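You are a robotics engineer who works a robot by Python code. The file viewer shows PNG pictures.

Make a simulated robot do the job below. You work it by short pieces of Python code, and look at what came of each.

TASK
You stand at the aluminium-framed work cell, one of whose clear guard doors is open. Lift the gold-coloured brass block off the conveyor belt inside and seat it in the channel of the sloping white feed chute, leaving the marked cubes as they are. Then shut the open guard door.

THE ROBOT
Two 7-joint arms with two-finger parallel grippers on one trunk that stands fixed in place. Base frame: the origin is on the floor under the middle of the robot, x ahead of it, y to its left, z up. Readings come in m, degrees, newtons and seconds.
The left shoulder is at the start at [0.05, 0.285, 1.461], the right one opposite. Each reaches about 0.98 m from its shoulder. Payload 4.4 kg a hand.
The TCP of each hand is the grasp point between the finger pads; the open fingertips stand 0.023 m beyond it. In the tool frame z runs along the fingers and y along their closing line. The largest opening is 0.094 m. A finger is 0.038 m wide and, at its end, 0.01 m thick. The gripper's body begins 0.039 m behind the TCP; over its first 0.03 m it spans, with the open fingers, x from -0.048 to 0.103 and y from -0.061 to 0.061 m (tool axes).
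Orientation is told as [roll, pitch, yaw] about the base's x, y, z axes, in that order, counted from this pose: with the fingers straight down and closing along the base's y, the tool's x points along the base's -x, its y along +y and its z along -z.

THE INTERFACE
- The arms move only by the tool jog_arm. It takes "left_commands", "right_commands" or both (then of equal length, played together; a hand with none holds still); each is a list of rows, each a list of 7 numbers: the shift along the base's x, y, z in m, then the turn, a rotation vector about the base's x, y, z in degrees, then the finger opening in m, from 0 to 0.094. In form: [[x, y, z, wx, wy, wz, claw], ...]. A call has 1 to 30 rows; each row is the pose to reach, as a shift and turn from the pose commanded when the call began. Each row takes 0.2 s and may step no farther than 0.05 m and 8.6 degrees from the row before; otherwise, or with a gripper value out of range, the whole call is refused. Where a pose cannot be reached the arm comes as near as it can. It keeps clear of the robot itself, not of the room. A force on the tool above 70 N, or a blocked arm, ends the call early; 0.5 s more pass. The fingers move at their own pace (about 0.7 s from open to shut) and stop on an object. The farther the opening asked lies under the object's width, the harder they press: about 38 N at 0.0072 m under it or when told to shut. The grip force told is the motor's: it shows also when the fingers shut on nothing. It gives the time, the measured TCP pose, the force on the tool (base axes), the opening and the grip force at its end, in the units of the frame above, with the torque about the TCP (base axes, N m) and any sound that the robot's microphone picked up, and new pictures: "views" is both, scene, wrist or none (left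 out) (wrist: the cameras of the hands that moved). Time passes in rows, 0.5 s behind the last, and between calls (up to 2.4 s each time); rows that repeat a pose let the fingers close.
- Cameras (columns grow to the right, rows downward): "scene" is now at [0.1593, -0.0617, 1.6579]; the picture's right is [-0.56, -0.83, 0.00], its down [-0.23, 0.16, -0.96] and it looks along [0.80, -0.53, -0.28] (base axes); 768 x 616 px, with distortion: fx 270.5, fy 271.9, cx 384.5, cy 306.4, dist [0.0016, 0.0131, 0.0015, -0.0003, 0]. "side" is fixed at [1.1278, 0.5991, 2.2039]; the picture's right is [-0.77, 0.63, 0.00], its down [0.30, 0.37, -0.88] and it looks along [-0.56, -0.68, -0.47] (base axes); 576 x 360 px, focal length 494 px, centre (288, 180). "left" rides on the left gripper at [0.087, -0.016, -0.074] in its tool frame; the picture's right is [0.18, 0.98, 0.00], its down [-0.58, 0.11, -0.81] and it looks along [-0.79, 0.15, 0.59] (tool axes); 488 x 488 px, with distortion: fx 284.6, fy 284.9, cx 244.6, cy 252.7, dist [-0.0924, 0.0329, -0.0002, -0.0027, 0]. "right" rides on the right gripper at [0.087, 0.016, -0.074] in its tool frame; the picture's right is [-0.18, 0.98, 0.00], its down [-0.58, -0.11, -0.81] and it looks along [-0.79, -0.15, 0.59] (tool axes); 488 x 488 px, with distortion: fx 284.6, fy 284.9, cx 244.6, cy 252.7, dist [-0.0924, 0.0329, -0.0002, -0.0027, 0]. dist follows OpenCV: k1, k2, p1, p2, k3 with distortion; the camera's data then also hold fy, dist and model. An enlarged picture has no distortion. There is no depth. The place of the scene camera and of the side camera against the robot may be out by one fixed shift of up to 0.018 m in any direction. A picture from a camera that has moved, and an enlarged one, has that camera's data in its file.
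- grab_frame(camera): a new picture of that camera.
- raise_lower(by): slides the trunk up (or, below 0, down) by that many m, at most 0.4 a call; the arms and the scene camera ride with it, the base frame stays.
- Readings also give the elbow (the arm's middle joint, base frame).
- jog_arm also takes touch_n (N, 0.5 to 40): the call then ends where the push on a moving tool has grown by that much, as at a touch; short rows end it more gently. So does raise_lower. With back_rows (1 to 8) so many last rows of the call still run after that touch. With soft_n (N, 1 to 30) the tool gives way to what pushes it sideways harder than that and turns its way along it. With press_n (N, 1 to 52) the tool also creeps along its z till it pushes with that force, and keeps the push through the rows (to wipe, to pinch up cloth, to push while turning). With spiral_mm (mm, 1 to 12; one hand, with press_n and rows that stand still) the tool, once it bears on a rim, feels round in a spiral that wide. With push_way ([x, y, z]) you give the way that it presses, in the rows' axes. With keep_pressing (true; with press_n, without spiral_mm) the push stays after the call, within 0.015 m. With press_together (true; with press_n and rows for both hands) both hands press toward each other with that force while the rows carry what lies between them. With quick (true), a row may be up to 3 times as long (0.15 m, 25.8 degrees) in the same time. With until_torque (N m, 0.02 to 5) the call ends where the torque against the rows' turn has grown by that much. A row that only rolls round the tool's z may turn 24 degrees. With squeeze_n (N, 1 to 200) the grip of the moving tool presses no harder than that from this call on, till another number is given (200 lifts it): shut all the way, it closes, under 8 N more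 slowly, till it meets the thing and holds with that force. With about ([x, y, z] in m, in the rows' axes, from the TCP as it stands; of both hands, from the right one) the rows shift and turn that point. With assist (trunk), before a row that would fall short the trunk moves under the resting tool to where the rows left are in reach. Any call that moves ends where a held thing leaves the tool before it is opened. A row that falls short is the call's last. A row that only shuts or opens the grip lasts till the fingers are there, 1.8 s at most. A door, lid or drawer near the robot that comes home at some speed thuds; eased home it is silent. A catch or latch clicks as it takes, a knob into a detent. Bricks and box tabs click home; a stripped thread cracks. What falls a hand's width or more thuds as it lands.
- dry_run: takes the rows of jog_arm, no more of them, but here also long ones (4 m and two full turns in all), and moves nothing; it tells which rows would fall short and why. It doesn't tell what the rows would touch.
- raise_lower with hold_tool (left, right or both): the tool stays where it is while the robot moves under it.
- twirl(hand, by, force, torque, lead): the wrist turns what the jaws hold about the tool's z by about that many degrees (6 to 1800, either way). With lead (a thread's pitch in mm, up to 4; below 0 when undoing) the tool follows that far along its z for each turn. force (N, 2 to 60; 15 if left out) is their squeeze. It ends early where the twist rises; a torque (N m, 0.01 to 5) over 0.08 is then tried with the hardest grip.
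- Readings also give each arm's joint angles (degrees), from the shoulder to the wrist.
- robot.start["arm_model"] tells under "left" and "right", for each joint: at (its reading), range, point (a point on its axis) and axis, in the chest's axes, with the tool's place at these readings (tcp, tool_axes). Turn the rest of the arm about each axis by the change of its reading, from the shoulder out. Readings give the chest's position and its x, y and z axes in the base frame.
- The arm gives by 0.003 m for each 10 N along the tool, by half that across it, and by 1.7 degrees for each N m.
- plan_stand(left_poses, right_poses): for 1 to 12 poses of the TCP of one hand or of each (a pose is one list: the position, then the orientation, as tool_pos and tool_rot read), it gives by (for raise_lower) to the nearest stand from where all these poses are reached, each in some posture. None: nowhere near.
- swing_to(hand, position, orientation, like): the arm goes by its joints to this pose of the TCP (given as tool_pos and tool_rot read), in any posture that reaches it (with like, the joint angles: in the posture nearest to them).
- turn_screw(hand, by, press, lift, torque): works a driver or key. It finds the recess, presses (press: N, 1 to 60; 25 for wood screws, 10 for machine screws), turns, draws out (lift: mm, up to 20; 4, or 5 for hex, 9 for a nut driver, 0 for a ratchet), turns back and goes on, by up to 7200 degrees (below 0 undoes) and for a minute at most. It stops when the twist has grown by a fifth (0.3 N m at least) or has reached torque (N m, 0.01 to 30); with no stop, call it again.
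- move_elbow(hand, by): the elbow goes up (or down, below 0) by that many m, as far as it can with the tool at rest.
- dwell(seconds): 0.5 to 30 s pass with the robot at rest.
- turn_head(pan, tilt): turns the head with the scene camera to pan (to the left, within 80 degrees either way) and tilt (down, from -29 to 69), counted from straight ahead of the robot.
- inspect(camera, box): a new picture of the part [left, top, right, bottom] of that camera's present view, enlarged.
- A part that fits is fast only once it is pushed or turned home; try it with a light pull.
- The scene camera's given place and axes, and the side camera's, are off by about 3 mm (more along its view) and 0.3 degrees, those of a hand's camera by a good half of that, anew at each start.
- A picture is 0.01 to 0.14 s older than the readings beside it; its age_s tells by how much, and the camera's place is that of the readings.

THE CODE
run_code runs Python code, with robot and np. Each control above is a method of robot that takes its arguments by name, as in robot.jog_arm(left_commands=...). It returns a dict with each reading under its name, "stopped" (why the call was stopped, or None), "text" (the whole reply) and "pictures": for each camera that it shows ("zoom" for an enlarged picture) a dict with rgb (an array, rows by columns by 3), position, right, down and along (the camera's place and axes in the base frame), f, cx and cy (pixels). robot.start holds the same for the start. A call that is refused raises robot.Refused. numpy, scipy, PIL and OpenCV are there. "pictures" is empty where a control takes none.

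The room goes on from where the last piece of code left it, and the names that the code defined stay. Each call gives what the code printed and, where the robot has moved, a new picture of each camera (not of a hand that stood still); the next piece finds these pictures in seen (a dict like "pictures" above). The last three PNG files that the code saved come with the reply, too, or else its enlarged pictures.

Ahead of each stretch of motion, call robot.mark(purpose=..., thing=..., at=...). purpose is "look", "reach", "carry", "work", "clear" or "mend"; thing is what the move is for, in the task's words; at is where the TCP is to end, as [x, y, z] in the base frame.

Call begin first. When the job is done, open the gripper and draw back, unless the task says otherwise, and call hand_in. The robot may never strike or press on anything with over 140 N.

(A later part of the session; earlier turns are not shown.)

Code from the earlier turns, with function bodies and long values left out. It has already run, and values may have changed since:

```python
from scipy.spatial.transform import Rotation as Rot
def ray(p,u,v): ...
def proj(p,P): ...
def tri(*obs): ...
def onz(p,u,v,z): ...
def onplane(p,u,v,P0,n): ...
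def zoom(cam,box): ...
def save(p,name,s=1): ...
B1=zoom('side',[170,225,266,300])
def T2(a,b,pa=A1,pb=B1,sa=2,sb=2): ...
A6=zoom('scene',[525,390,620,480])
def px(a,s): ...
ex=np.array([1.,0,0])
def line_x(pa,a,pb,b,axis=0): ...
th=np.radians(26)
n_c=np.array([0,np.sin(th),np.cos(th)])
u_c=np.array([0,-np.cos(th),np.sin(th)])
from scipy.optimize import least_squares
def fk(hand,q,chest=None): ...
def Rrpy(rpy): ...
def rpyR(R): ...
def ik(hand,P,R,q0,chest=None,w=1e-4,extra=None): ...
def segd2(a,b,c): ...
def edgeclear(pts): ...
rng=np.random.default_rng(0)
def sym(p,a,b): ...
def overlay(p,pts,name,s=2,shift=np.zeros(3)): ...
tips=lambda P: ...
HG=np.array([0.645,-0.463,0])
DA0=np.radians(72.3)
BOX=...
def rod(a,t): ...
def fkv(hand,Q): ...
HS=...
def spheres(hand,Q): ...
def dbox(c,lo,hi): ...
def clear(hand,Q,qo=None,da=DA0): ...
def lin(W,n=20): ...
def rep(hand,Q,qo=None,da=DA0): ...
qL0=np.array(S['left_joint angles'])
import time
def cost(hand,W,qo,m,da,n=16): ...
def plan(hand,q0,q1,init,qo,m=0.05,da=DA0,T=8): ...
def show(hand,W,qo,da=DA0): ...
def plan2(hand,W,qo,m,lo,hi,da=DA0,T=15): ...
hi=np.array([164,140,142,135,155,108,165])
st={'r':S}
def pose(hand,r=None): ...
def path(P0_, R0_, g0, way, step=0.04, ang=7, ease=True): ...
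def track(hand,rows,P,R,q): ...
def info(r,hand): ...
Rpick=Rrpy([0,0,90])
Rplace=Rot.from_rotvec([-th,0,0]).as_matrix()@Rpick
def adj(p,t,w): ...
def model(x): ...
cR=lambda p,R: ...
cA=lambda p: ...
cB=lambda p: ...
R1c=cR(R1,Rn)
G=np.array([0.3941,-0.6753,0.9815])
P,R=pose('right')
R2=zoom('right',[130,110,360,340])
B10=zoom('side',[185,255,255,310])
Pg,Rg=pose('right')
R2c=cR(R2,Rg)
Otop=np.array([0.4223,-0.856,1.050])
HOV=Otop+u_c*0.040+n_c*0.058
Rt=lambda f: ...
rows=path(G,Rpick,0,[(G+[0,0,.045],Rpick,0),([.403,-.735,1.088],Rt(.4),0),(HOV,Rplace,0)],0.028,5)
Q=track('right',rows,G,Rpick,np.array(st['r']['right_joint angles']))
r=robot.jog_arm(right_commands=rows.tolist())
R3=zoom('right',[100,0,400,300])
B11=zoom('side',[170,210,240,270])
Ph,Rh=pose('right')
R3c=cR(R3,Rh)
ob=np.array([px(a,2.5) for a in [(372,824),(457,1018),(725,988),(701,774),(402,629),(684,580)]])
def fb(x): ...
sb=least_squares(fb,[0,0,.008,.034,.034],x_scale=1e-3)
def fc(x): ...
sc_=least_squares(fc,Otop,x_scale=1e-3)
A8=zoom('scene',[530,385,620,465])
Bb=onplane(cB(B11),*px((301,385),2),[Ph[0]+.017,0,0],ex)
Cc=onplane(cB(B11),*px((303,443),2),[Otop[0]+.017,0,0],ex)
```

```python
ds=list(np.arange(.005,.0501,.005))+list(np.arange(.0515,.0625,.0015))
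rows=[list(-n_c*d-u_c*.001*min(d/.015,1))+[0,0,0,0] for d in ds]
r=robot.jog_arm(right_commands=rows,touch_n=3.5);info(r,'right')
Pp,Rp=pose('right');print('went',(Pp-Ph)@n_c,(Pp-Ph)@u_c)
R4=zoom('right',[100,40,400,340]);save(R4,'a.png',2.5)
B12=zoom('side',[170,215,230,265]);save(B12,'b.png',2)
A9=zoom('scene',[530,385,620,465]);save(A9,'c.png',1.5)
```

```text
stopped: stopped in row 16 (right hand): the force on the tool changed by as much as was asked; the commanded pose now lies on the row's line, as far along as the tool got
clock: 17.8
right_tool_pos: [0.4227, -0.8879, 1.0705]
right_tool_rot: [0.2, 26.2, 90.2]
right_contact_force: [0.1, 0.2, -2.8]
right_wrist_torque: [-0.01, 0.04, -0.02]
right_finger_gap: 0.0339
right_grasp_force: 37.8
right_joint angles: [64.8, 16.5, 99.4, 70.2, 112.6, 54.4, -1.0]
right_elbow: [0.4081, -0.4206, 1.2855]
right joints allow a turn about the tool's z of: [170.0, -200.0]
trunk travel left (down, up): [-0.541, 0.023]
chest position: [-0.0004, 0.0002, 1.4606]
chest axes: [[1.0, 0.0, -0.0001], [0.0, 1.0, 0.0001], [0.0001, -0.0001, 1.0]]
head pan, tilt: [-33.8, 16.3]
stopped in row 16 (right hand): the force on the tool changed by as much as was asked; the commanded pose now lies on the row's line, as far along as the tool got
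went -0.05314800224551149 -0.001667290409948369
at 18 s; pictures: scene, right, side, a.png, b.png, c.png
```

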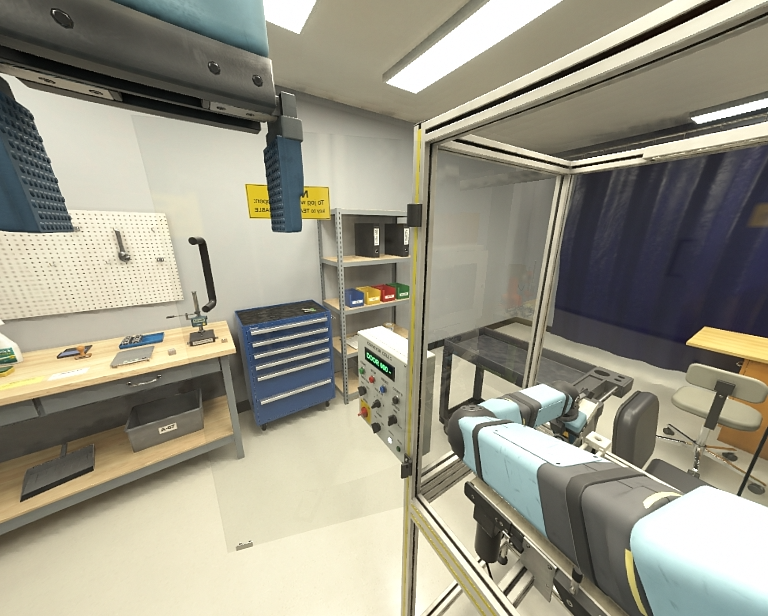

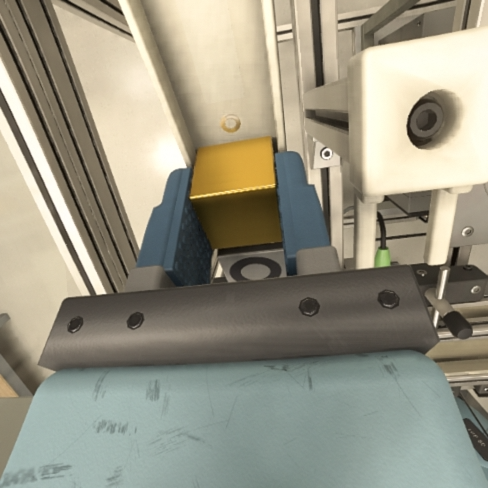

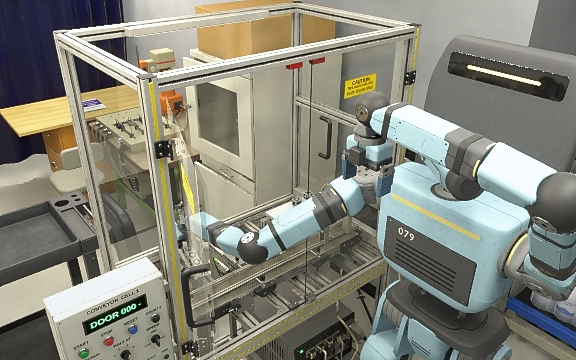

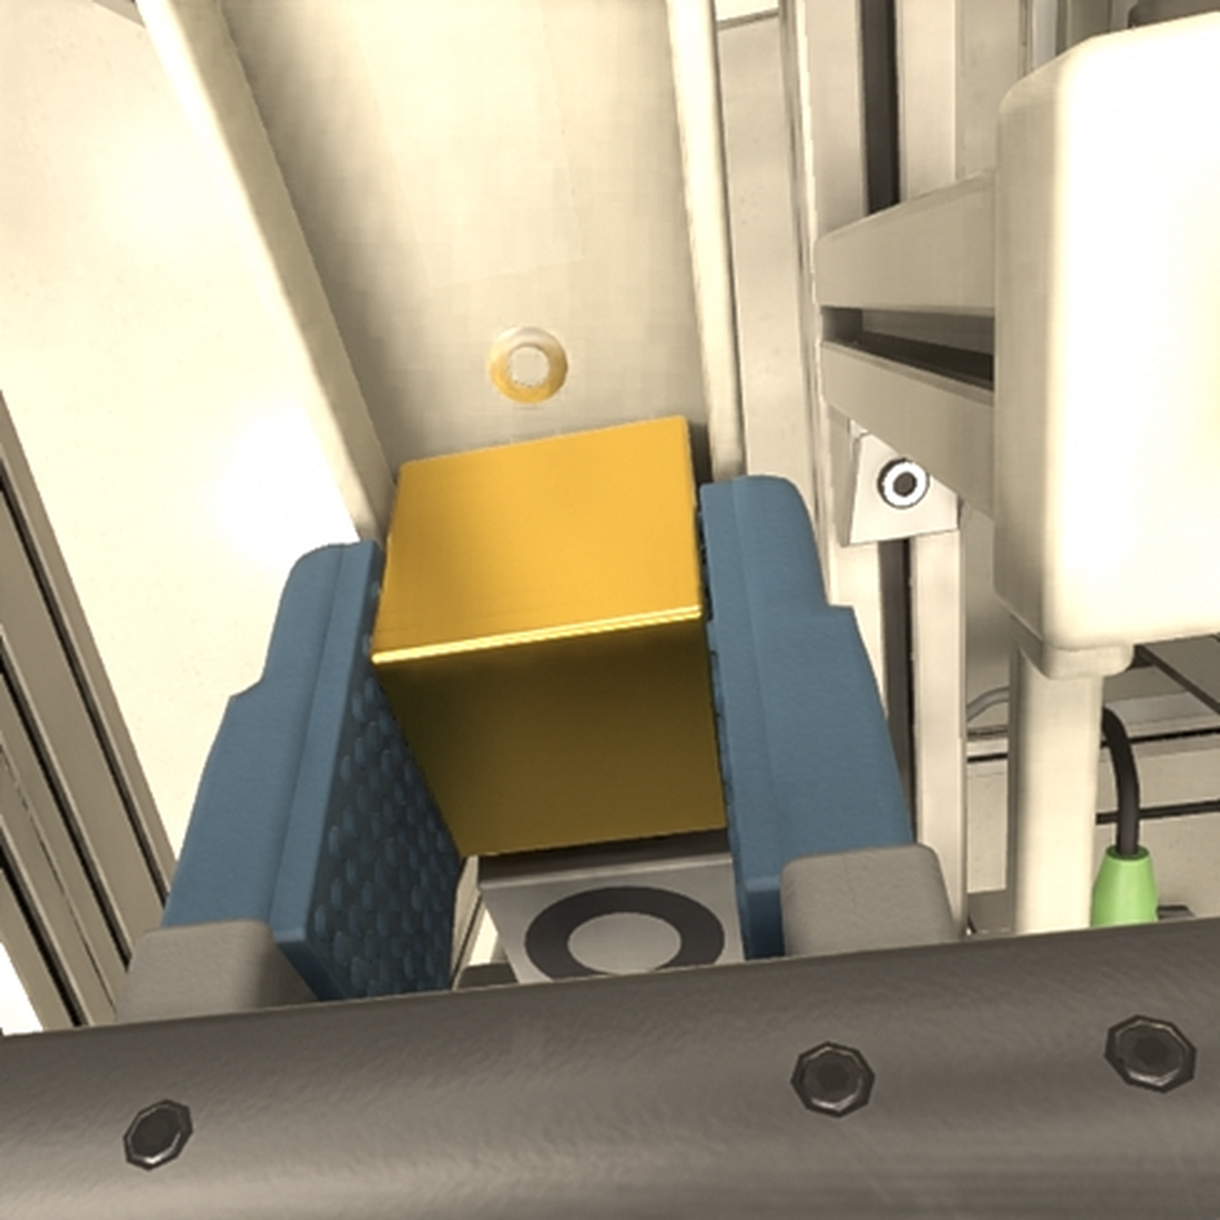

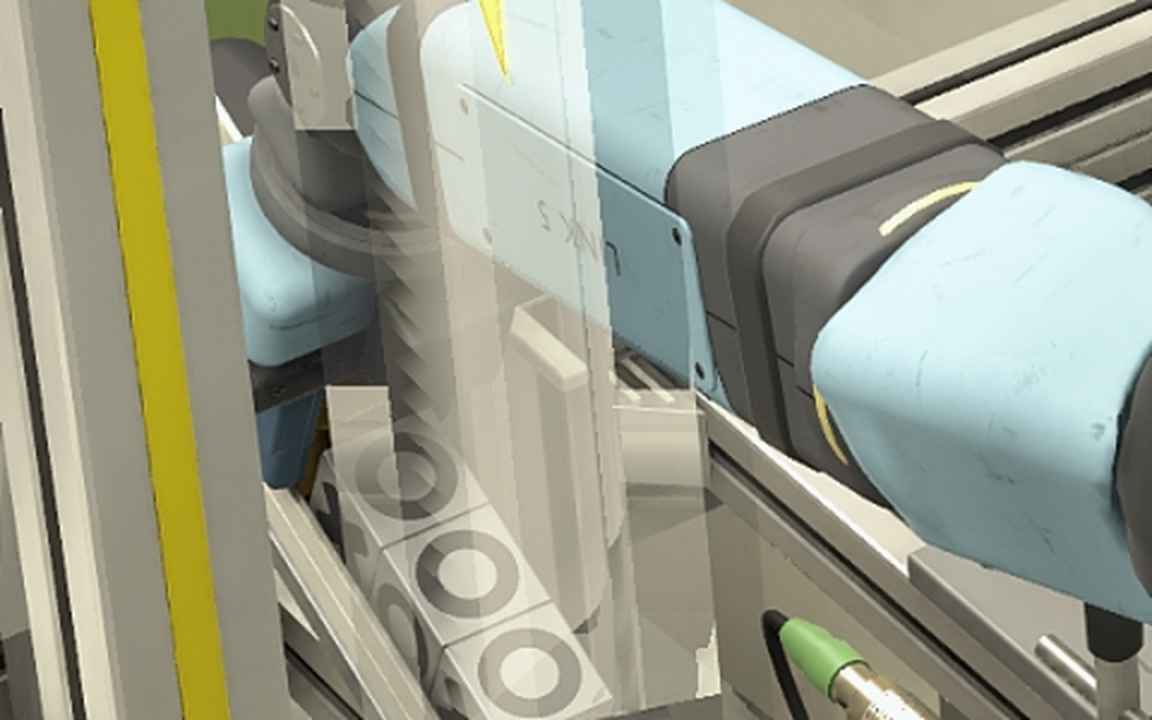

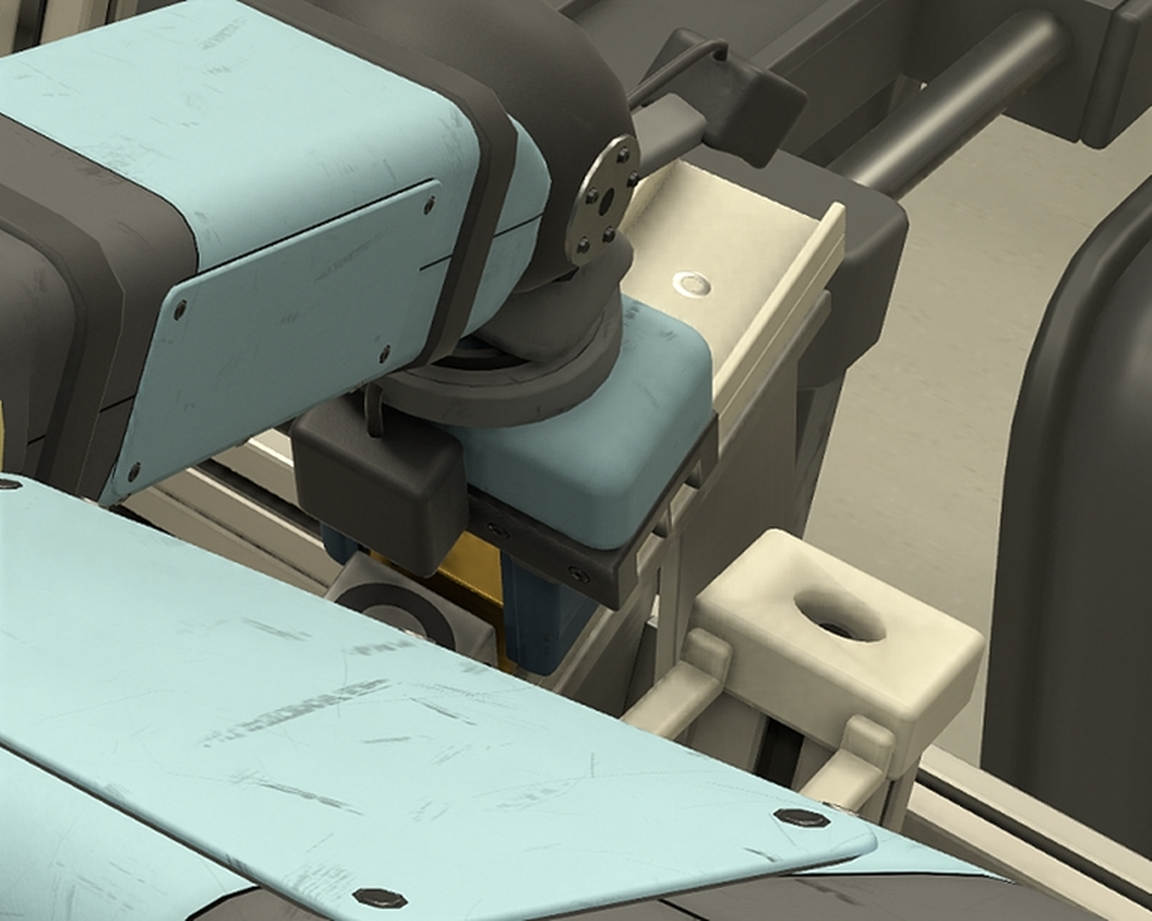

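```python
qn=np.array(st['r']['right_joint angles'])
BOX['chute']=([.39,-1.07,.9],[.45,-.77,1.03]);BOX['knob']=([.25,-.6,.9],[.28,-.57,1.01])
for k in('door2','low','handle2','beam'): BOX[k][1][1]+=0.004
def sweep(hand,q):
    c,r_=spheres(hand,q);c=c[0];m=(c[:,2]+r_>.85)&(c[:,2]-r_<1.84);return (np.linalg.norm(c[m,:2]-HG[:2],axis=1)-r_[m]).min()-.5
for OUT,rp in [([.43,-.36,1.02],[0,0,80]),([.45,-.33,0.97],[0,0,70]),([.42,-.34,0.93],[0,0,60])]:
    way=[(Pp+n_c*.05,Rp,.046),([.425,-.72,1.13],Rt(.5),.046),([.43,-.48,1.07],Rrpy([0,0,85]),.046),(OUT,Rrpy(rp),.046)]
    rows=path(Pp,Rp,.046,way,.04,6);Q=track('right',rows,Pp,Rp,qn);qo_=Q[-1,:7];print(len(rows),Q[-1].round(),rep('right',Q[2:,:7],qL0))
    for qk in([2,0,120,12,qo_[4],10,qo_[6]],[5,-3,135,15,qo_[4],15,qo_[6]],[0,0,90,10,qo_[4],10,qo_[6]]):
        qk=np.array(qk);p,Rk,_=fk('right',qk);print('   ',p,rpyR(Rk).round(),rep('right',lin([qo_,qk],40),qL0),round(sweep('right',qk),3))
```

```text
16 [ 98. -23. 147. 114. 109.  39.   4.  12.] {'door2': 0.094, 'handle2': 0.06, 'conv': 0.103, 'chute': 0.073, 'knob': 0.108, 'chest': 0.031, 'other': 0.104}
    [ 0.0065 -0.3649  0.4854] [ 10.  -4. 126.] {'post': 0.113, 'door2': 0.074, 'handle2': 0.101, 'low': -0.095, 'conv': 0.012, 'chest': 0.015, 'other': 0.11} 0.054
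    [ 0.0131 -0.2992  0.4857] [  9. -10. 110.] {'door2': 0.111, 'handle2': 0.102, 'low': -0.044, 'conv': 0.061, 'chest': 0.008, 'other': 0.11} 0.044
    [ 0.023  -0.3733  0.4847] [ 10.  -6. 156.] {'post': 0.081, 'side': 0.091, 'door2': 0.067, 'handle2': 0.101, 'low': -0.143, 'conv': -0.047, 'door': 0.092, 'chest': 0.016, 'other': 0.11} 0.056
17 [ 92. -23. 147. 105. 108.  38.  20.  27.] {'door2': 0.095, 'handle2': 0.06, 'low': 0.103, 'conv': 0.106, 'chute': 0.073, 'knob': 0.108, 'chest': 0.033, 'other': 0.12}
    [ 0.0061 -0.3653  0.4855] [ 11.  -1. 111.] {'post': 0.112, 'door2': 0.078, 'handle2': 0.103, 'low': -0.078, 'conv': 0.034, 'chest': 0.012} 0.054
    [ 0.0124 -0.2995  0.4858] [12. -7. 95.] {'door2': 0.114, 'handle2': 0.104, 'low': -0.023, 'conv': 0.083, 'chest': 0.006} 0.044
    [ 0.0228 -0.3738  0.4848] [ 11.  -3. 141.] {'post': 0.079, 'side': 0.09, 'door2': 0.07, 'handle2': 0.103, 'low': -0.135, 'conv': -0.03, 'door': 0.088, 'chest': 0.014} 0.056
18 [ 86. -23. 147. 105. 117.  38.  23.  17.] {'door2': 0.094, 'handle2': 0.06, 'low': 0.073, 'conv': 0.103, 'chute': 0.072, 'knob': 0.11, 'chest': 0.031}
    [ 0.0097 -0.3625  0.4847] [10.  0. 99.] {'door2': 0.078, 'handle2': 0.105, 'low': -0.076, 'conv': 0.041, 'knob': 0.106, 'chest': 0.01} 0.054
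    [ 0.0186 -0.297   0.4848] [11. -6. 84.] {'door2': 0.114, 'handle2': 0.106, 'low': -0.018, 'conv': 0.088, 'chest': 0.004} 0.044
    [ 0.0246 -0.3696  0.4841] [ 10.  -1. 129.] {'post': 0.113, 'door2': 0.069, 'handle2': 0.105, 'low': -0.135, 'conv': -0.027, 'knob': 0.105, 'chest': 0.011} 0.056
at 18 s; pictures: none, as the robot has not moved
```

```python
UP=Pp+n_c*.075-u_c*0.03
qup,e=ik('right',UP,Rp,qn,w=2e-3);print(qup.round())
def c3(V):
    return cost('right',np.vstack([qup,V]),qL0,.06,DA0,25)+3000*max(0.055-sweep('right',V[-1]),0)**2
lo2=np.array([-8,-18,-142,10,-155,-108,-165])
ex_=[]
for init in ([[60,-18,140,55,110,30,0],[0,-3,135,12,110,10,0]],[[70,-18,140,75,110,30,0],[0,-8,140,12,110,10,0]]):
    V=np.array(init,float);c=c3(V);t=time.time()
    while time.time()-t<12:
        U=np.clip(V+rng.normal(size=V.shape)*rng.choice([1,3,8])*(rng.random(V.shape)<.3)*[1,.5,1,1,2,2,2],lo2,hi);U[-1,1]=max(U[-1,1],-5);cv=c3(U)
        if cv<c: V,c=U,cv
    print(c,sweep('right',V[-1]));show('right',np.vstack([qup,V]),qL0);ex_.append(V)
save(zoom('side',[340,250,560,360]),'a.png',2)
```

```text
[ 70.   7.  97.  85. 112.  58.  -6.]
10.721262830443768 0.048230672978202604
[[ 69.7   7.5  96.8  85.1 112.1  58.4  -5.6]
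 [100.3 -18.  142.   99.7  75.3  74.2  64. ]
 [  4.2  -1.3 142.   10.  148.7 108.  113. ]]
0 {'post': 0.055, 'side': 0.067, 'door2': 0.095, 'handle2': 0.061, 'conv': 0.054, 'panel': 0.101, 'chute': 0.039, 'door': 0.065, 'chest': 0.043, 'other': 0.108}
[[ 0.42 -0.83  1.12 -0.   -0.44 -0.9   0.44 -0.36  1.32  0.42 -0.76  1.27]
 [ 0.44 -0.76  1.09 -0.01 -0.26 -0.96  0.45 -0.33  1.35  0.44 -0.72  1.25]
 [ 0.46 -0.68  1.07 -0.02 -0.08 -1.    0.46 -0.3   1.38  0.46 -0.67  1.23]
 [ 0.48 -0.59  1.05 -0.05  0.1  -0.99  0.47 -0.26  1.41  0.48 -0.61  1.22]
 [ 0.49 -0.51  1.05 -0.11  0.26 -0.96  0.47 -0.23  1.45  0.51 -0.55  1.21]
 [ 0.49 -0.42  1.06 -0.2   0.39 -0.9   0.46 -0.2   1.48  0.52 -0.48  1.21]
 [ 0.48 -0.34  1.08 -0.31  0.48 -0.82  0.45 -0.17  1.52  0.53 -0.41  1.21]]
1 {'post': 0.052, 'side': 0.069, 'door2': 0.11, 'handle2': 0.094, 'low': 0.033, 'panel': 0.093, 'door': 0.062, 'chest': 0.018, 'other': 0.108}
[[ 0.48 -0.34  1.08 -0.31  0.48 -0.82  0.45 -0.17  1.52  0.53 -0.41  1.21]
 [ 0.5  -0.3   0.96 -0.27  0.63 -0.72  0.45 -0.19  1.4   0.54 -0.41  1.08]
 [ 0.47 -0.27  0.85 -0.21  0.79 -0.58  0.43 -0.21  1.29  0.51 -0.39  0.95]
 [ 0.41 -0.23  0.76 -0.12  0.91 -0.4   0.37 -0.23  1.19  0.43 -0.38  0.83]
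 [ 0.33 -0.2   0.7   0.    0.98 -0.19  0.28 -0.25  1.11  0.33 -0.36  0.73]
 [ 0.23 -0.17  0.67  0.16  0.99  0.02  0.18 -0.27  1.06  0.2  -0.33  0.67]
 [ 0.11 -0.16  0.67  0.35  0.91  0.21  0.06 -0.29  1.04  0.05 -0.31  0.64]]
11.500884872452762 0.04906764318264267
[[ 69.7   7.5  96.8  85.1 112.1  58.4  -5.6]
 [ 97.1 -18.  142.   96.9  76.   83.3  -6.2]
 [  4.   -1.1 142.   10.  150.7 108.  -52.2]]
0 {'post': 0.051, 'side': 0.064, 'door2': 0.095, 'handle2': 0.061, 'conv': 0.052, 'panel': 0.097, 'chute': 0.034, 'door': 0.061, 'chest': 0.044}
[[ 0.42 -0.83  1.12 -0.   -0.44 -0.9   0.44 -0.36  1.32  0.42 -0.76  1.27]
 [ 0.44 -0.75  1.09 -0.01 -0.24 -0.97  0.45 -0.33  1.34  0.44 -0.72  1.24]
 [ 0.46 -0.67  1.06 -0.03 -0.02 -1.    0.46 -0.3   1.37  0.46 -0.67  1.22]
 [ 0.48 -0.58  1.04 -0.07  0.18 -0.98  0.47 -0.26  1.4   0.49 -0.61  1.2 ]
 [ 0.49 -0.49  1.04 -0.14  0.36 -0.92  0.47 -0.23  1.43  0.51 -0.55  1.19]
 [ 0.49 -0.4   1.05 -0.24  0.5  -0.83  0.46 -0.2   1.47  0.53 -0.48  1.19]
 [ 0.48 -0.31  1.07 -0.37  0.59 -0.71  0.45 -0.17  1.5   0.54 -0.41  1.19]]
1 {'post': 0.054, 'side': 0.07, 'door2': 0.108, 'handle2': 0.095, 'low': 0.036, 'panel': 0.094, 'door': 0.063, 'chest': 0.018}
[[ 0.48 -0.31  1.07 -0.37  0.59 -0.71  0.45 -0.17  1.5   0.54 -0.41  1.19]
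 [ 0.49 -0.28  0.96 -0.31  0.73 -0.61  0.45 -0.19  1.39  0.54 -0.4   1.06]
 [ 0.46 -0.25  0.85 -0.23  0.85 -0.48  0.42 -0.21  1.28  0.5  -0.39  0.93]
 [ 0.4  -0.22  0.77 -0.12  0.94 -0.31  0.36 -0.23  1.18  0.42 -0.37  0.82]
 [ 0.32 -0.19  0.7   0.02  0.99 -0.13  0.28 -0.25  1.11  0.32 -0.35  0.73]
 [ 0.22 -0.17  0.67  0.19  0.98  0.05  0.18 -0.27  1.06  0.19 -0.33  0.67]
 [ 0.11 -0.17  0.67  0.39  0.9   0.21  0.06 -0.29  1.04  0.05 -0.31  0.64]]
at 18 s; pictures: a.png
```

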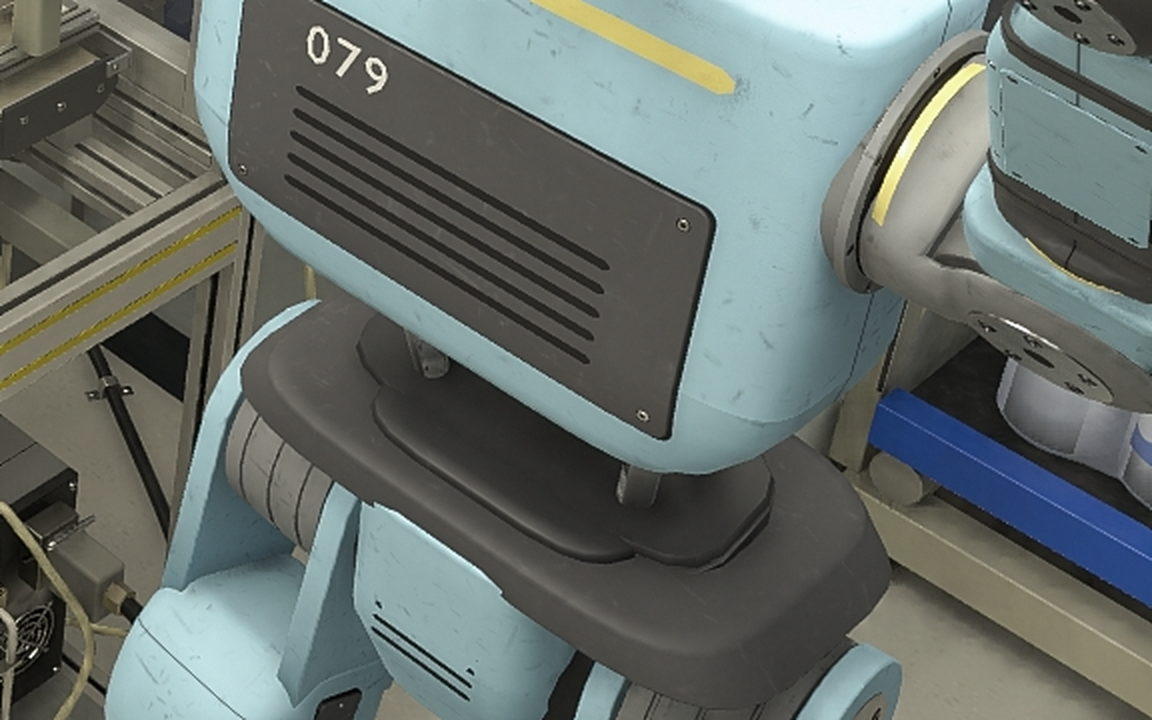

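```python
robot.mark(purpose='clear',thing='brass block',at=[0.10,-0.36,0.50])
way=[(Pp+n_c*.045,Rp,.046),([.43,-.74,1.135],Rt(.5),.046),([.46,-.56,1.10],Rrpy([0,0,80]),.046)]
rows=[[0,0,0,0,0,0,.046]]+path(Pp,Rp,.046,way,.032,6).tolist()
Q=track('right',np.array(rows),Pp,Rp,qn);print(len(rows),Q[-1].round(),rep('right',Q[2:,:7],qL0));print(np.array(rows)[:4,:3]@np.array([u_c,n_c]).T)
r=robot.jog_arm(right_commands=rows);info(r,'right')
A10=zoom('scene',[525,390,620,480]);save(A10,'a.png',1.5)
B13=zoom('side',[170,215,230,265]);save(B13,'b.png',2)
B14=zoom('side',[340,250,560,360]);print('hip',sym(cB(B14),px((228,385),2),px((898,665),2)))
print('thigh',[onplane(cB(B14),*px((108,680),2),[x,0,0],ex) for x in(0.05,.1,.15)])
```

```text
14 [ 79. -17. 107. 105. 106.  74.   9.   0.] {'post': 0.107, 'side': 0.107, 'door2': 0.079, 'handle2': 0.052, 'conv': 0.111, 'chute': 0.06, 'chest': 0.044}
[[ 0.      0.    ]
 [ 0.0023  0.015 ]
 [ 0.0001  0.0449]
 [-0.0203  0.0672]]
stopped: None
clock: 21.2
right_tool_pos: [0.4576, -0.5594, 1.1012]
right_tool_rot: [-0.2, 0.1, 80.0]
right_contact_force: [0.0, 1.2, 0.1]
right_wrist_torque: [0.02, 0.0, 0.0]
right_finger_gap: 0.0459
right_grasp_force: 0.0
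right_joint angles: [78.6, -17.7, 106.2, 105.2, 106.2, 74.2, 8.8]
right_elbow: [0.4457, -0.1757, 1.3777]
right joints allow a turn about the tool's z of: [160.0, -210.0]
trunk travel left (down, up): [-0.541, 0.023]
chest position: [-0.0005, 0.0006, 1.4606]
chest axes: [[1.0, 0.0, 0.0], [0.0, 1.0, -0.0002], [0.0, 0.0002, 1.0]]
head pan, tilt: [-33.8, 16.3]
hip (array([ 0.0078, -0.2137,  1.0165]), array([-0.0516,  0.2196,  1.0765]))
thigh [array([ 0.05  , -0.2554,  0.7318]), array([ 0.1   , -0.2153,  0.8003]), array([ 0.15  , -0.1752,  0.8689])]
at 21 s; pictures: scene, right, side, a.png, b.png
```

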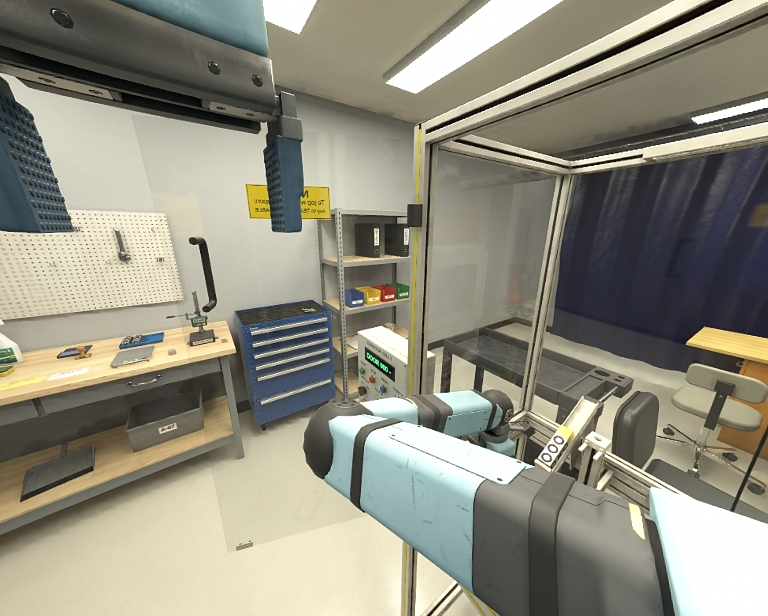

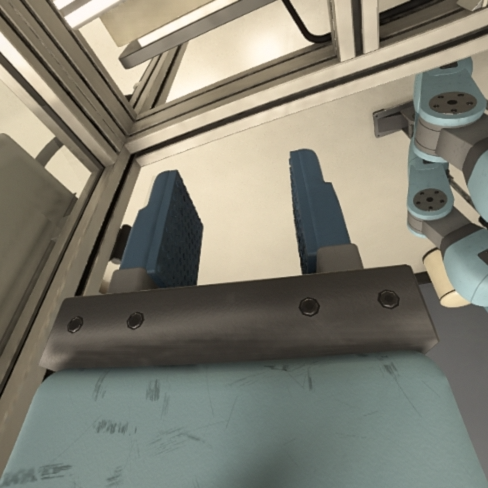

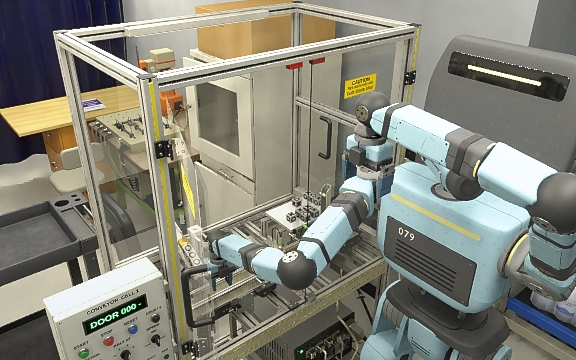

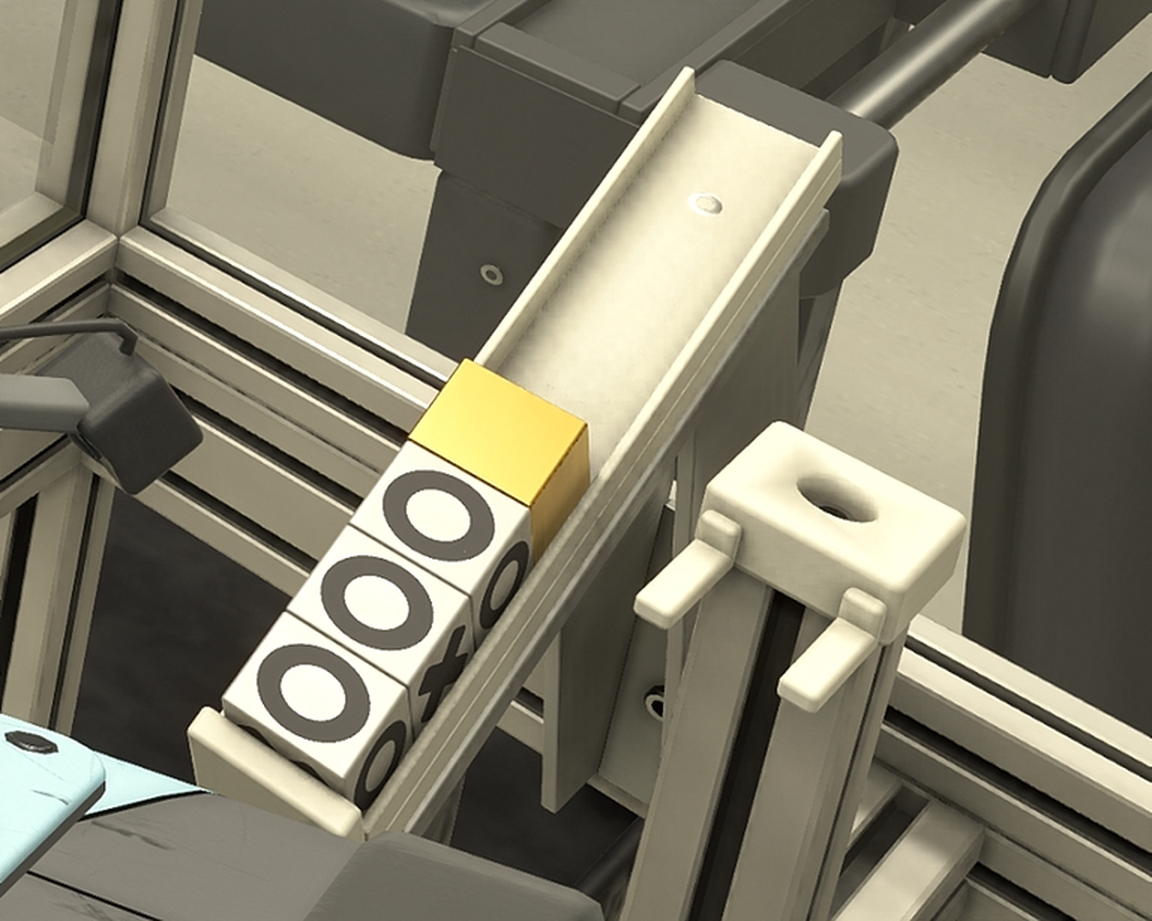

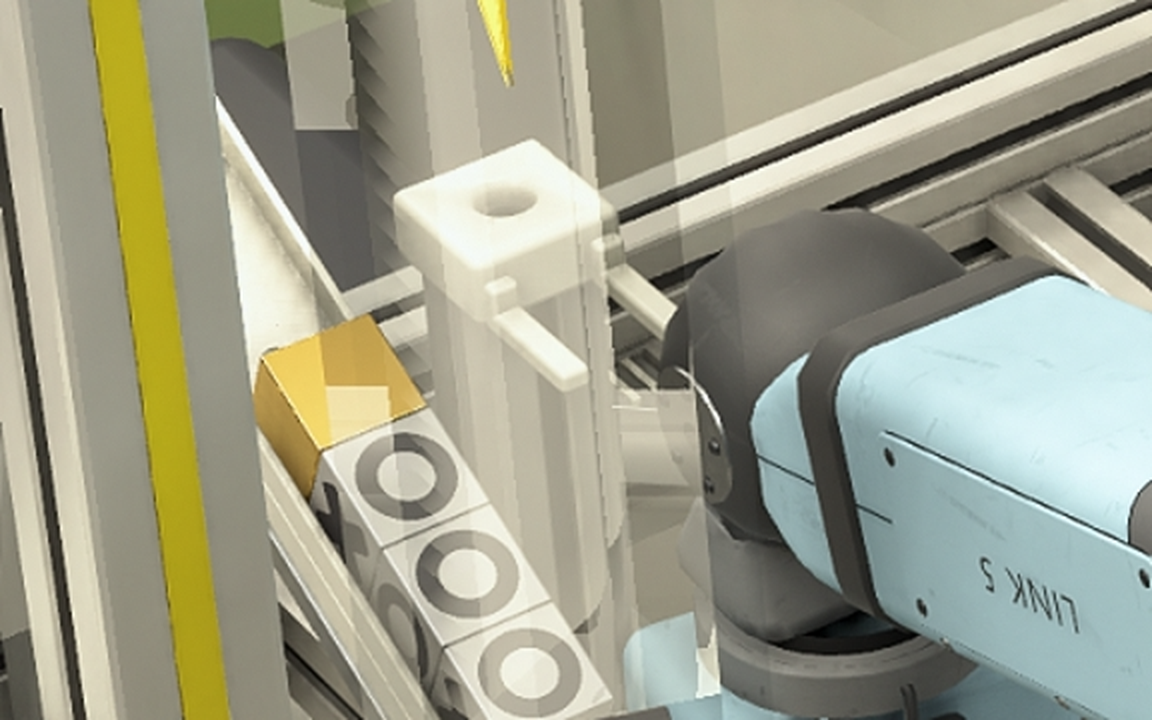

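```python
qn=np.array(st['r']['right_joint angles'])
BOX['legs']=([-.15,-.225,0.3],[.17,.225,1.1])
HS=np.vstack([HS,[.075,.01,-.115,.035]])
def c3(V):
    return cost('right',np.vstack([qn,V]),qL0,.055,DA0,25)+3000*max(0.05-sweep('right',V[-1]),0)**2+1e-3*V[-1,5]**2
ex_=[]
for init in ([[80,-18,140,75,90,50,60],[3,2,140,10,110,10,60]],[[60,-18,135,55,100,40,60],[3,2,140,10,110,10,60]]):
    V=np.array(init,float);c=c3(V);t=time.time()
    while time.time()-t<12:
        U=np.clip(V+rng.normal(size=V.shape)*rng.choice([1,3,8])*(rng.random(V.shape)<.3)*[1,.5,1,1,2,2,2],lo2,hi);U[-1,1]=max(U[-1,1],-5);cv=c3(U)
        if cv<c: V,c=U,cv
    print(c,sweep('right',V[-1]));show('right',np.vstack([qn,V]),qL0);ex_.append(V)
    ps=[list(fk('right',q)[0])+list(rpyR(fk('right',q)[1])) for q in V];print(np.array(ps));print(robot.plan_stand(right_poses=ps)['text'])
```

```text
2.3842406503312072 0.04839369563632501
[[ 78.6 -17.7 106.2 105.2 106.2  74.2   8.8]
 [ 82.2 -17.3 142.   88.3  86.9  82.   70.8]
 [  1.2  13.8 142.   10.   69.4   0.1  90.4]]
0 {'post': 0.087, 'side': 0.1, 'handle2': 0.098, 'low': 0.065, 'conv': 0.054, 'knob': 0.109, 'door': 0.097, 'chest': 0.043}
[[ 0.46 -0.56  1.1   0.   -0.   -1.    0.45 -0.18  1.38  0.46 -0.56  1.26]
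 [ 0.46 -0.52  1.06 -0.06  0.13 -0.99  0.45 -0.18  1.38  0.47 -0.54  1.22]
 [ 0.45 -0.48  1.03 -0.12  0.26 -0.96  0.45 -0.17  1.38  0.47 -0.52  1.18]
 [ 0.45 -0.44  1.   -0.18  0.37 -0.91  0.45 -0.17  1.38  0.48 -0.5   1.15]
 [ 0.45 -0.39  0.98 -0.24  0.48 -0.84  0.45 -0.17  1.38  0.49 -0.47  1.12]
 [ 0.45 -0.34  0.96 -0.29  0.57 -0.77  0.45 -0.17  1.39  0.5  -0.43  1.09]
 [ 0.45 -0.29  0.95 -0.35  0.65 -0.68  0.45 -0.17  1.39  0.51 -0.4   1.06]]
1 {'post': 0.09, 'side': 0.106, 'door2': -0.048, 'handle2': 0.096, 'low': -0.194, 'conv': 0.037, 'knob': 0.104, 'legs': 0.047, 'door': 0.099, 'chest': 0.039}
[[ 0.45 -0.29  0.95 -0.35  0.65 -0.68  0.45 -0.17  1.39  0.51 -0.4   1.06]
 [ 0.41 -0.33  0.83 -0.41  0.48 -0.77  0.43 -0.21  1.3   0.48 -0.41  0.95]
 [ 0.35 -0.38  0.72 -0.44  0.3  -0.85  0.38 -0.25  1.21  0.42 -0.43  0.86]
 [ 0.27 -0.44  0.63 -0.42  0.11 -0.9   0.32 -0.28  1.14  0.33 -0.45  0.77]
 [ 0.18 -0.49  0.56 -0.37 -0.07 -0.93  0.23 -0.32  1.08  0.24 -0.48  0.72]
 [ 0.08 -0.54  0.53 -0.26 -0.23 -0.94  0.14 -0.36  1.06  0.12 -0.5   0.68]
 [-0.01 -0.58  0.53 -0.12 -0.34 -0.93  0.04 -0.4   1.06  0.01 -0.52  0.68]]
[[ 0.4521 -0.292   0.9548 46.9297 -6.2275 34.0542]
 [-0.0083 -0.5769  0.5253 -5.216  20.4104 56.0689]]
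by: -0.2
2.4513372492488448 0.04907415341463561
[[ 78.6 -17.7 106.2 105.2 106.2  74.2   8.8]
 [ 75.5 -14.  136.7  82.9  89.5 101.4 100.3]
 [  1.1  13.9 142.   10.   58.7  -1.2 116.3]]
0 {'post': 0.084, 'side': 0.098, 'handle2': 0.095, 'low': 0.052, 'conv': 0.054, 'knob': 0.091, 'door': 0.095, 'chest': 0.043}
[[ 0.46 -0.56  1.1   0.   -0.   -1.    0.45 -0.18  1.38  0.46 -0.56  1.26]
 [ 0.46 -0.52  1.06 -0.07  0.17 -0.98  0.45 -0.18  1.37  0.47 -0.55  1.22]
 [ 0.45 -0.48  1.03 -0.13  0.34 -0.93  0.45 -0.18  1.36  0.47 -0.54  1.18]
 [ 0.45 -0.44  1.   -0.2   0.49 -0.85  0.45 -0.19  1.36  0.48 -0.52  1.14]
 [ 0.45 -0.39  0.98 -0.26  0.63 -0.74  0.44 -0.19  1.35  0.49 -0.5   1.1 ]
 [ 0.44 -0.35  0.97 -0.31  0.73 -0.6   0.44 -0.19  1.35  0.49 -0.47  1.06]
 [ 0.44 -0.31  0.96 -0.36  0.81 -0.45  0.44 -0.2   1.34  0.5  -0.44  1.03]]
1 {'post': 0.086, 'side': 0.098, 'door2': -0.049, 'handle2': 0.095, 'low': -0.181, 'conv': 0.036, 'knob': 0.091, 'legs': 0.049, 'door': 0.096, 'chest': 0.041}
[[ 0.44 -0.31  0.96 -0.36  0.81 -0.45  0.44 -0.2   1.34  0.5  -0.44  1.03]
 [ 0.38 -0.35  0.83 -0.49  0.63 -0.6   0.41 -0.23  1.26  0.46 -0.45  0.93]
 [ 0.3  -0.4   0.72 -0.56  0.4  -0.72  0.36 -0.26  1.18  0.4  -0.46  0.84]
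 [ 0.22 -0.45  0.63 -0.56  0.16 -0.81  0.3  -0.3   1.12  0.31 -0.48  0.76]
 [ 0.14 -0.5   0.57 -0.48 -0.06 -0.88  0.22 -0.33  1.08  0.22 -0.49  0.71]
 [ 0.06 -0.55  0.53 -0.32 -0.24 -0.92  0.13 -0.36  1.06  0.11 -0.51  0.68]
 [-0.01 -0.58  0.53 -0.1  -0.35 -0.93  0.04 -0.4   1.06  0.01 -0.52  0.68]]
[[  0.441   -0.3099   0.9589  61.4737  18.0505  14.4969]
 [ -0.0067  -0.579    0.5257 -11.6204  17.8814  40.1493]]
by: -0.2
at 21 s; pictures: scene, side
```

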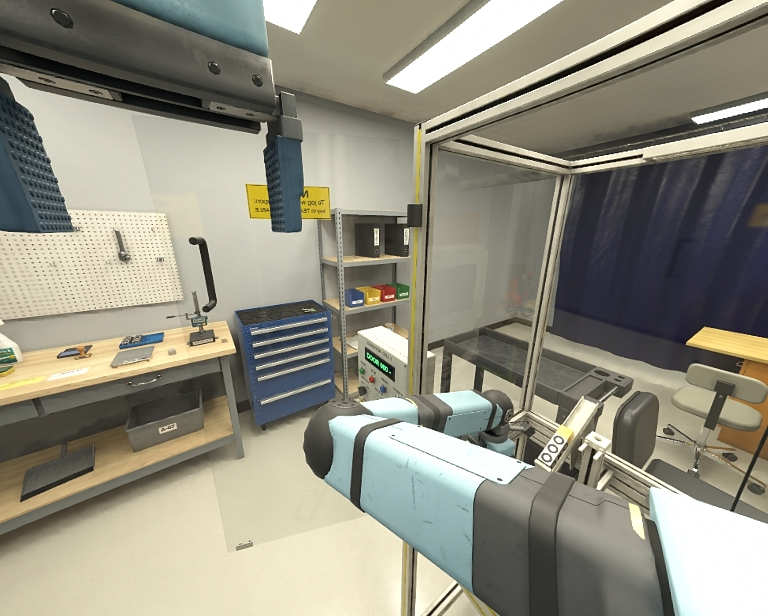

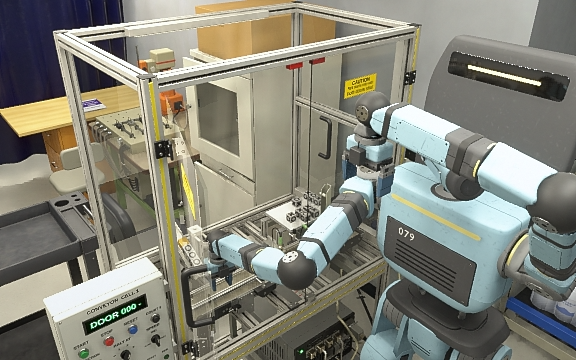

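```python
def c3(V):
    W=np.vstack([qn,V]);Q=lin(W,25);o=clear('right',Q,None,DA0);P=fkv('right',Q)[0]
    pen=sum((np.maximum((.03 if k in('chest',) else .04 if k=='legs' else .055)-v,0)**2).sum() for k,v in o.items())
    return 1000*pen+np.linalg.norm(np.diff(P,axis=0),axis=1).sum()+0.3*np.linalg.norm(np.radians(np.diff(W,axis=0)),axis=1).sum()+3000*max(0.05-sweep('right',V[-1]),0)**2+2e-4*V[-1,5]**2
lo2=np.array([-12,-19,-142,16,-155,-108,-165])
ex_=[]
for init in ([[80,-18,140,75,90,50,60],[3,0,140,16,110,10,60]],[[55,-18,120,45,100,40,60],[0,0,140,16,110,10,60]],[[50,-18,120,45,100,40,60],[-5,4,20,20,110,10,60]]):
    V=np.array(init,float);c=c3(V);t=time.time()
    while time.time()-t<10:
        U=np.clip(V+rng.normal(size=V.shape)*rng.choice([1,3,8])*(rng.random(V.shape)<.3)*[1,.5,1,1,2,2,2],lo2,hi);cv=c3(U)
        if cv<c: V,c=U,cv
    print(c,sweep('right',V[-1]));show('right',np.vstack([qn,V]),qL0);ex_.append(V)
    ps=[list(fk('right',q)[0])+list(rpyR(fk('right',q)[1])) for q in V];print(np.array(ps))
```

```text
13.651018397615768 0.035019196602351754
[[ 78.6 -17.7 106.2 105.2 106.2  74.2   8.8]
 [ 82.5 -18.5 142.   79.8  86.4  80.1  72.5]
 [  5.2   1.9 142.   16.  117.1  27.8  87.3]]
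0 {'post': 0.048, 'side': 0.063, 'handle2': 0.098, 'low': 0.072, 'conv': 0.054, 'panel': 0.085, 'door': 0.054, 'chest': 0.041}
[[ 0.46 -0.56  1.1   0.   -0.   -1.    0.45 -0.18  1.38  0.46 -0.56  1.26]
 [ 0.47 -0.52  1.06 -0.06  0.13 -0.99  0.45 -0.17  1.38  0.48 -0.54  1.22]
 [ 0.48 -0.47  1.03 -0.11  0.26 -0.96  0.45 -0.17  1.38  0.5  -0.52  1.18]
 [ 0.49 -0.42  1.   -0.17  0.37 -0.91  0.45 -0.17  1.38  0.51 -0.48  1.14]
 [ 0.5  -0.37  0.97 -0.23  0.47 -0.85  0.45 -0.17  1.39  0.53 -0.45  1.11]
 [ 0.5  -0.32  0.96 -0.28  0.55 -0.79  0.45 -0.17  1.39  0.55 -0.41  1.09]
 [ 0.51 -0.26  0.95 -0.33  0.62 -0.71  0.45 -0.16  1.39  0.57 -0.36  1.07]]
1 {'post': 0.067, 'side': 0.085, 'door2': 0.066, 'handle2': 0.1, 'low': 0.04, 'panel': 0.087, 'legs': -0.002, 'door': 0.054, 'chest': 0.019}
[[ 0.51 -0.26  0.95 -0.33  0.62 -0.71  0.45 -0.16  1.39  0.57 -0.36  1.07]
 [ 0.48 -0.27  0.84 -0.3   0.58 -0.75  0.43 -0.19  1.3   0.53 -0.36  0.96]
 [ 0.42 -0.28  0.73 -0.26  0.54 -0.8   0.39 -0.21  1.22  0.46 -0.36  0.86]
 [ 0.34 -0.29  0.64 -0.22  0.49 -0.84  0.33 -0.24  1.15  0.38 -0.37  0.77]
 [ 0.24 -0.3   0.57 -0.2   0.43 -0.88  0.25 -0.26  1.09  0.27 -0.37  0.71]
 [ 0.13 -0.32  0.52 -0.19  0.36 -0.91  0.17 -0.29  1.06  0.16 -0.38  0.67]
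 [ 0.   -0.33  0.5  -0.2   0.27 -0.94  0.07 -0.31  1.04  0.04 -0.38  0.65]]
[[  0.513   -0.2617   0.9522  43.6221 -11.4059  40.044 ]
 [  0.003   -0.3349   0.4965  18.0013   8.5507  11.8547]]
14.134538233491947 0.032700893007849285
[[ 78.6 -17.7 106.2 105.2 106.2  74.2   8.8]
 [ 76.3 -16.2 142.   72.2  60.   96.1 100.9]
 [  5.6   1.8 142.   16.  120.1  26.7 118.7]]
0 {'post': 0.047, 'side': 0.062, 'handle2': 0.098, 'low': 0.054, 'conv': 0.053, 'panel': 0.086, 'knob': 0.117, 'door': 0.056, 'chest': 0.042}
[[ 0.46 -0.56  1.1   0.   -0.   -1.    0.45 -0.18  1.38  0.46 -0.56  1.26]
 [ 0.45 -0.51  1.05 -0.14  0.18 -0.97  0.45 -0.18  1.37  0.48 -0.54  1.21]
 [ 0.45 -0.47  1.02 -0.29  0.32 -0.9   0.44 -0.18  1.37  0.5  -0.52  1.16]
 [ 0.45 -0.42  0.99 -0.44  0.43 -0.79  0.44 -0.18  1.36  0.52 -0.49  1.12]
 [ 0.44 -0.37  0.97 -0.57  0.49 -0.66  0.44 -0.18  1.36  0.53 -0.45  1.08]
 [ 0.44 -0.33  0.96 -0.68  0.5  -0.53  0.44 -0.18  1.35  0.55 -0.41  1.04]
 [ 0.44 -0.28  0.95 -0.78  0.48 -0.4   0.44 -0.18  1.35  0.57 -0.36  1.02]]
1 {'post': 0.069, 'side': 0.087, 'door2': 0.067, 'handle2': 0.099, 'low': 0.041, 'panel': 0.089, 'legs': -0.001, 'door': 0.056, 'chest': 0.021}
[[ 0.44 -0.28  0.95 -0.78  0.48 -0.4   0.44 -0.18  1.35  0.57 -0.36  1.02]
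 [ 0.41 -0.28  0.83 -0.68  0.51 -0.52  0.41 -0.2   1.27  0.52 -0.36  0.92]
 [ 0.36 -0.28  0.73 -0.55  0.53 -0.64  0.37 -0.22  1.2   0.45 -0.37  0.83]
 [ 0.3  -0.28  0.64 -0.42  0.53 -0.74  0.31 -0.24  1.13  0.36 -0.37  0.76]
 [ 0.22 -0.29  0.57 -0.3   0.48 -0.82  0.24 -0.27  1.09  0.26 -0.37  0.7 ]
 [ 0.12 -0.31  0.52 -0.21  0.39 -0.9   0.16 -0.29  1.06  0.16 -0.37  0.66]
 [ 0.01 -0.34  0.49 -0.17  0.26 -0.95  0.07 -0.31  1.04  0.04 -0.38  0.65]]
[[  0.4385  -0.2839   0.9509  64.242   24.2198  47.2865]
 [  0.0128  -0.3365   0.4947  10.0557  15.1039 -22.2986]]
43.1321058586025 0.03962083453336129
[[ 78.6 -17.7 106.2 105.2 106.2  74.2   8.8]
 [ 57.3 -19.  142.   35.4 116.8 108.    6.9]
 [ -2.2   7.5 -48.8  16.  155.   18.   36.3]]
0 {'post': 0.026, 'side': 0.039, 'handle2': 0.098, 'low': 0.004, 'conv': 0.011, 'panel': 0.07, 'door': 0.036, 'chest': 0.009}
[[ 0.46 -0.56  1.1   0.   -0.   -1.    0.45 -0.18  1.38  0.46 -0.56  1.26]
 [ 0.5  -0.49  1.02 -0.03  0.25 -0.97  0.44 -0.17  1.35  0.51 -0.53  1.17]
 [ 0.53 -0.4   0.95 -0.08  0.5  -0.86  0.43 -0.17  1.32  0.54 -0.48  1.09]
 [ 0.54 -0.3   0.9  -0.15  0.71 -0.69  0.42 -0.17  1.3   0.57 -0.41  1.02]
 [ 0.54 -0.19  0.88 -0.22  0.86 -0.45  0.41 -0.17  1.27  0.58 -0.33  0.96]
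 [ 0.54 -0.1   0.88 -0.28  0.94 -0.19  0.39 -0.16  1.25  0.59 -0.25  0.91]
 [ 0.54 -0.02  0.91 -0.33  0.94  0.09  0.38 -0.16  1.23  0.59 -0.18  0.89]]
1 {'post': 0.046, 'side': 0.064, 'door2': 0.079, 'handle2': 0.111, 'low': 0.033, 'legs': -0.0, 'door': 0.057, 'chest': 0.008}
[[ 0.54 -0.02  0.91 -0.33  0.94  0.09  0.38 -0.16  1.23  0.59 -0.18  0.89]
 [ 0.52 -0.16  0.79 -0.38  0.79 -0.49  0.35 -0.2   1.18  0.58 -0.29  0.87]
 [ 0.5  -0.28  0.71 -0.4   0.36 -0.84  0.31 -0.23  1.13  0.57 -0.34  0.85]
 [ 0.48 -0.35  0.66 -0.31 -0.08 -0.95  0.26 -0.26  1.1   0.53 -0.33  0.81]
 [ 0.41 -0.36  0.59 -0.12 -0.35 -0.93  0.2  -0.28  1.07  0.43 -0.31  0.75]
 [ 0.29 -0.35  0.53  0.05 -0.37 -0.93  0.12 -0.3   1.05  0.28 -0.29  0.68]
 [ 0.1  -0.34  0.49  0.06 -0.22 -0.97  0.05 -0.32  1.04  0.09 -0.31  0.64]]
[[   0.5375   -0.0229    0.9058 -103.7187  -68.3331 -147.7283]
 [   0.1006   -0.3428    0.4868   12.1557   -5.0258 -143.5481]]
at 21 s; pictures: none, as the robot has not moved
```

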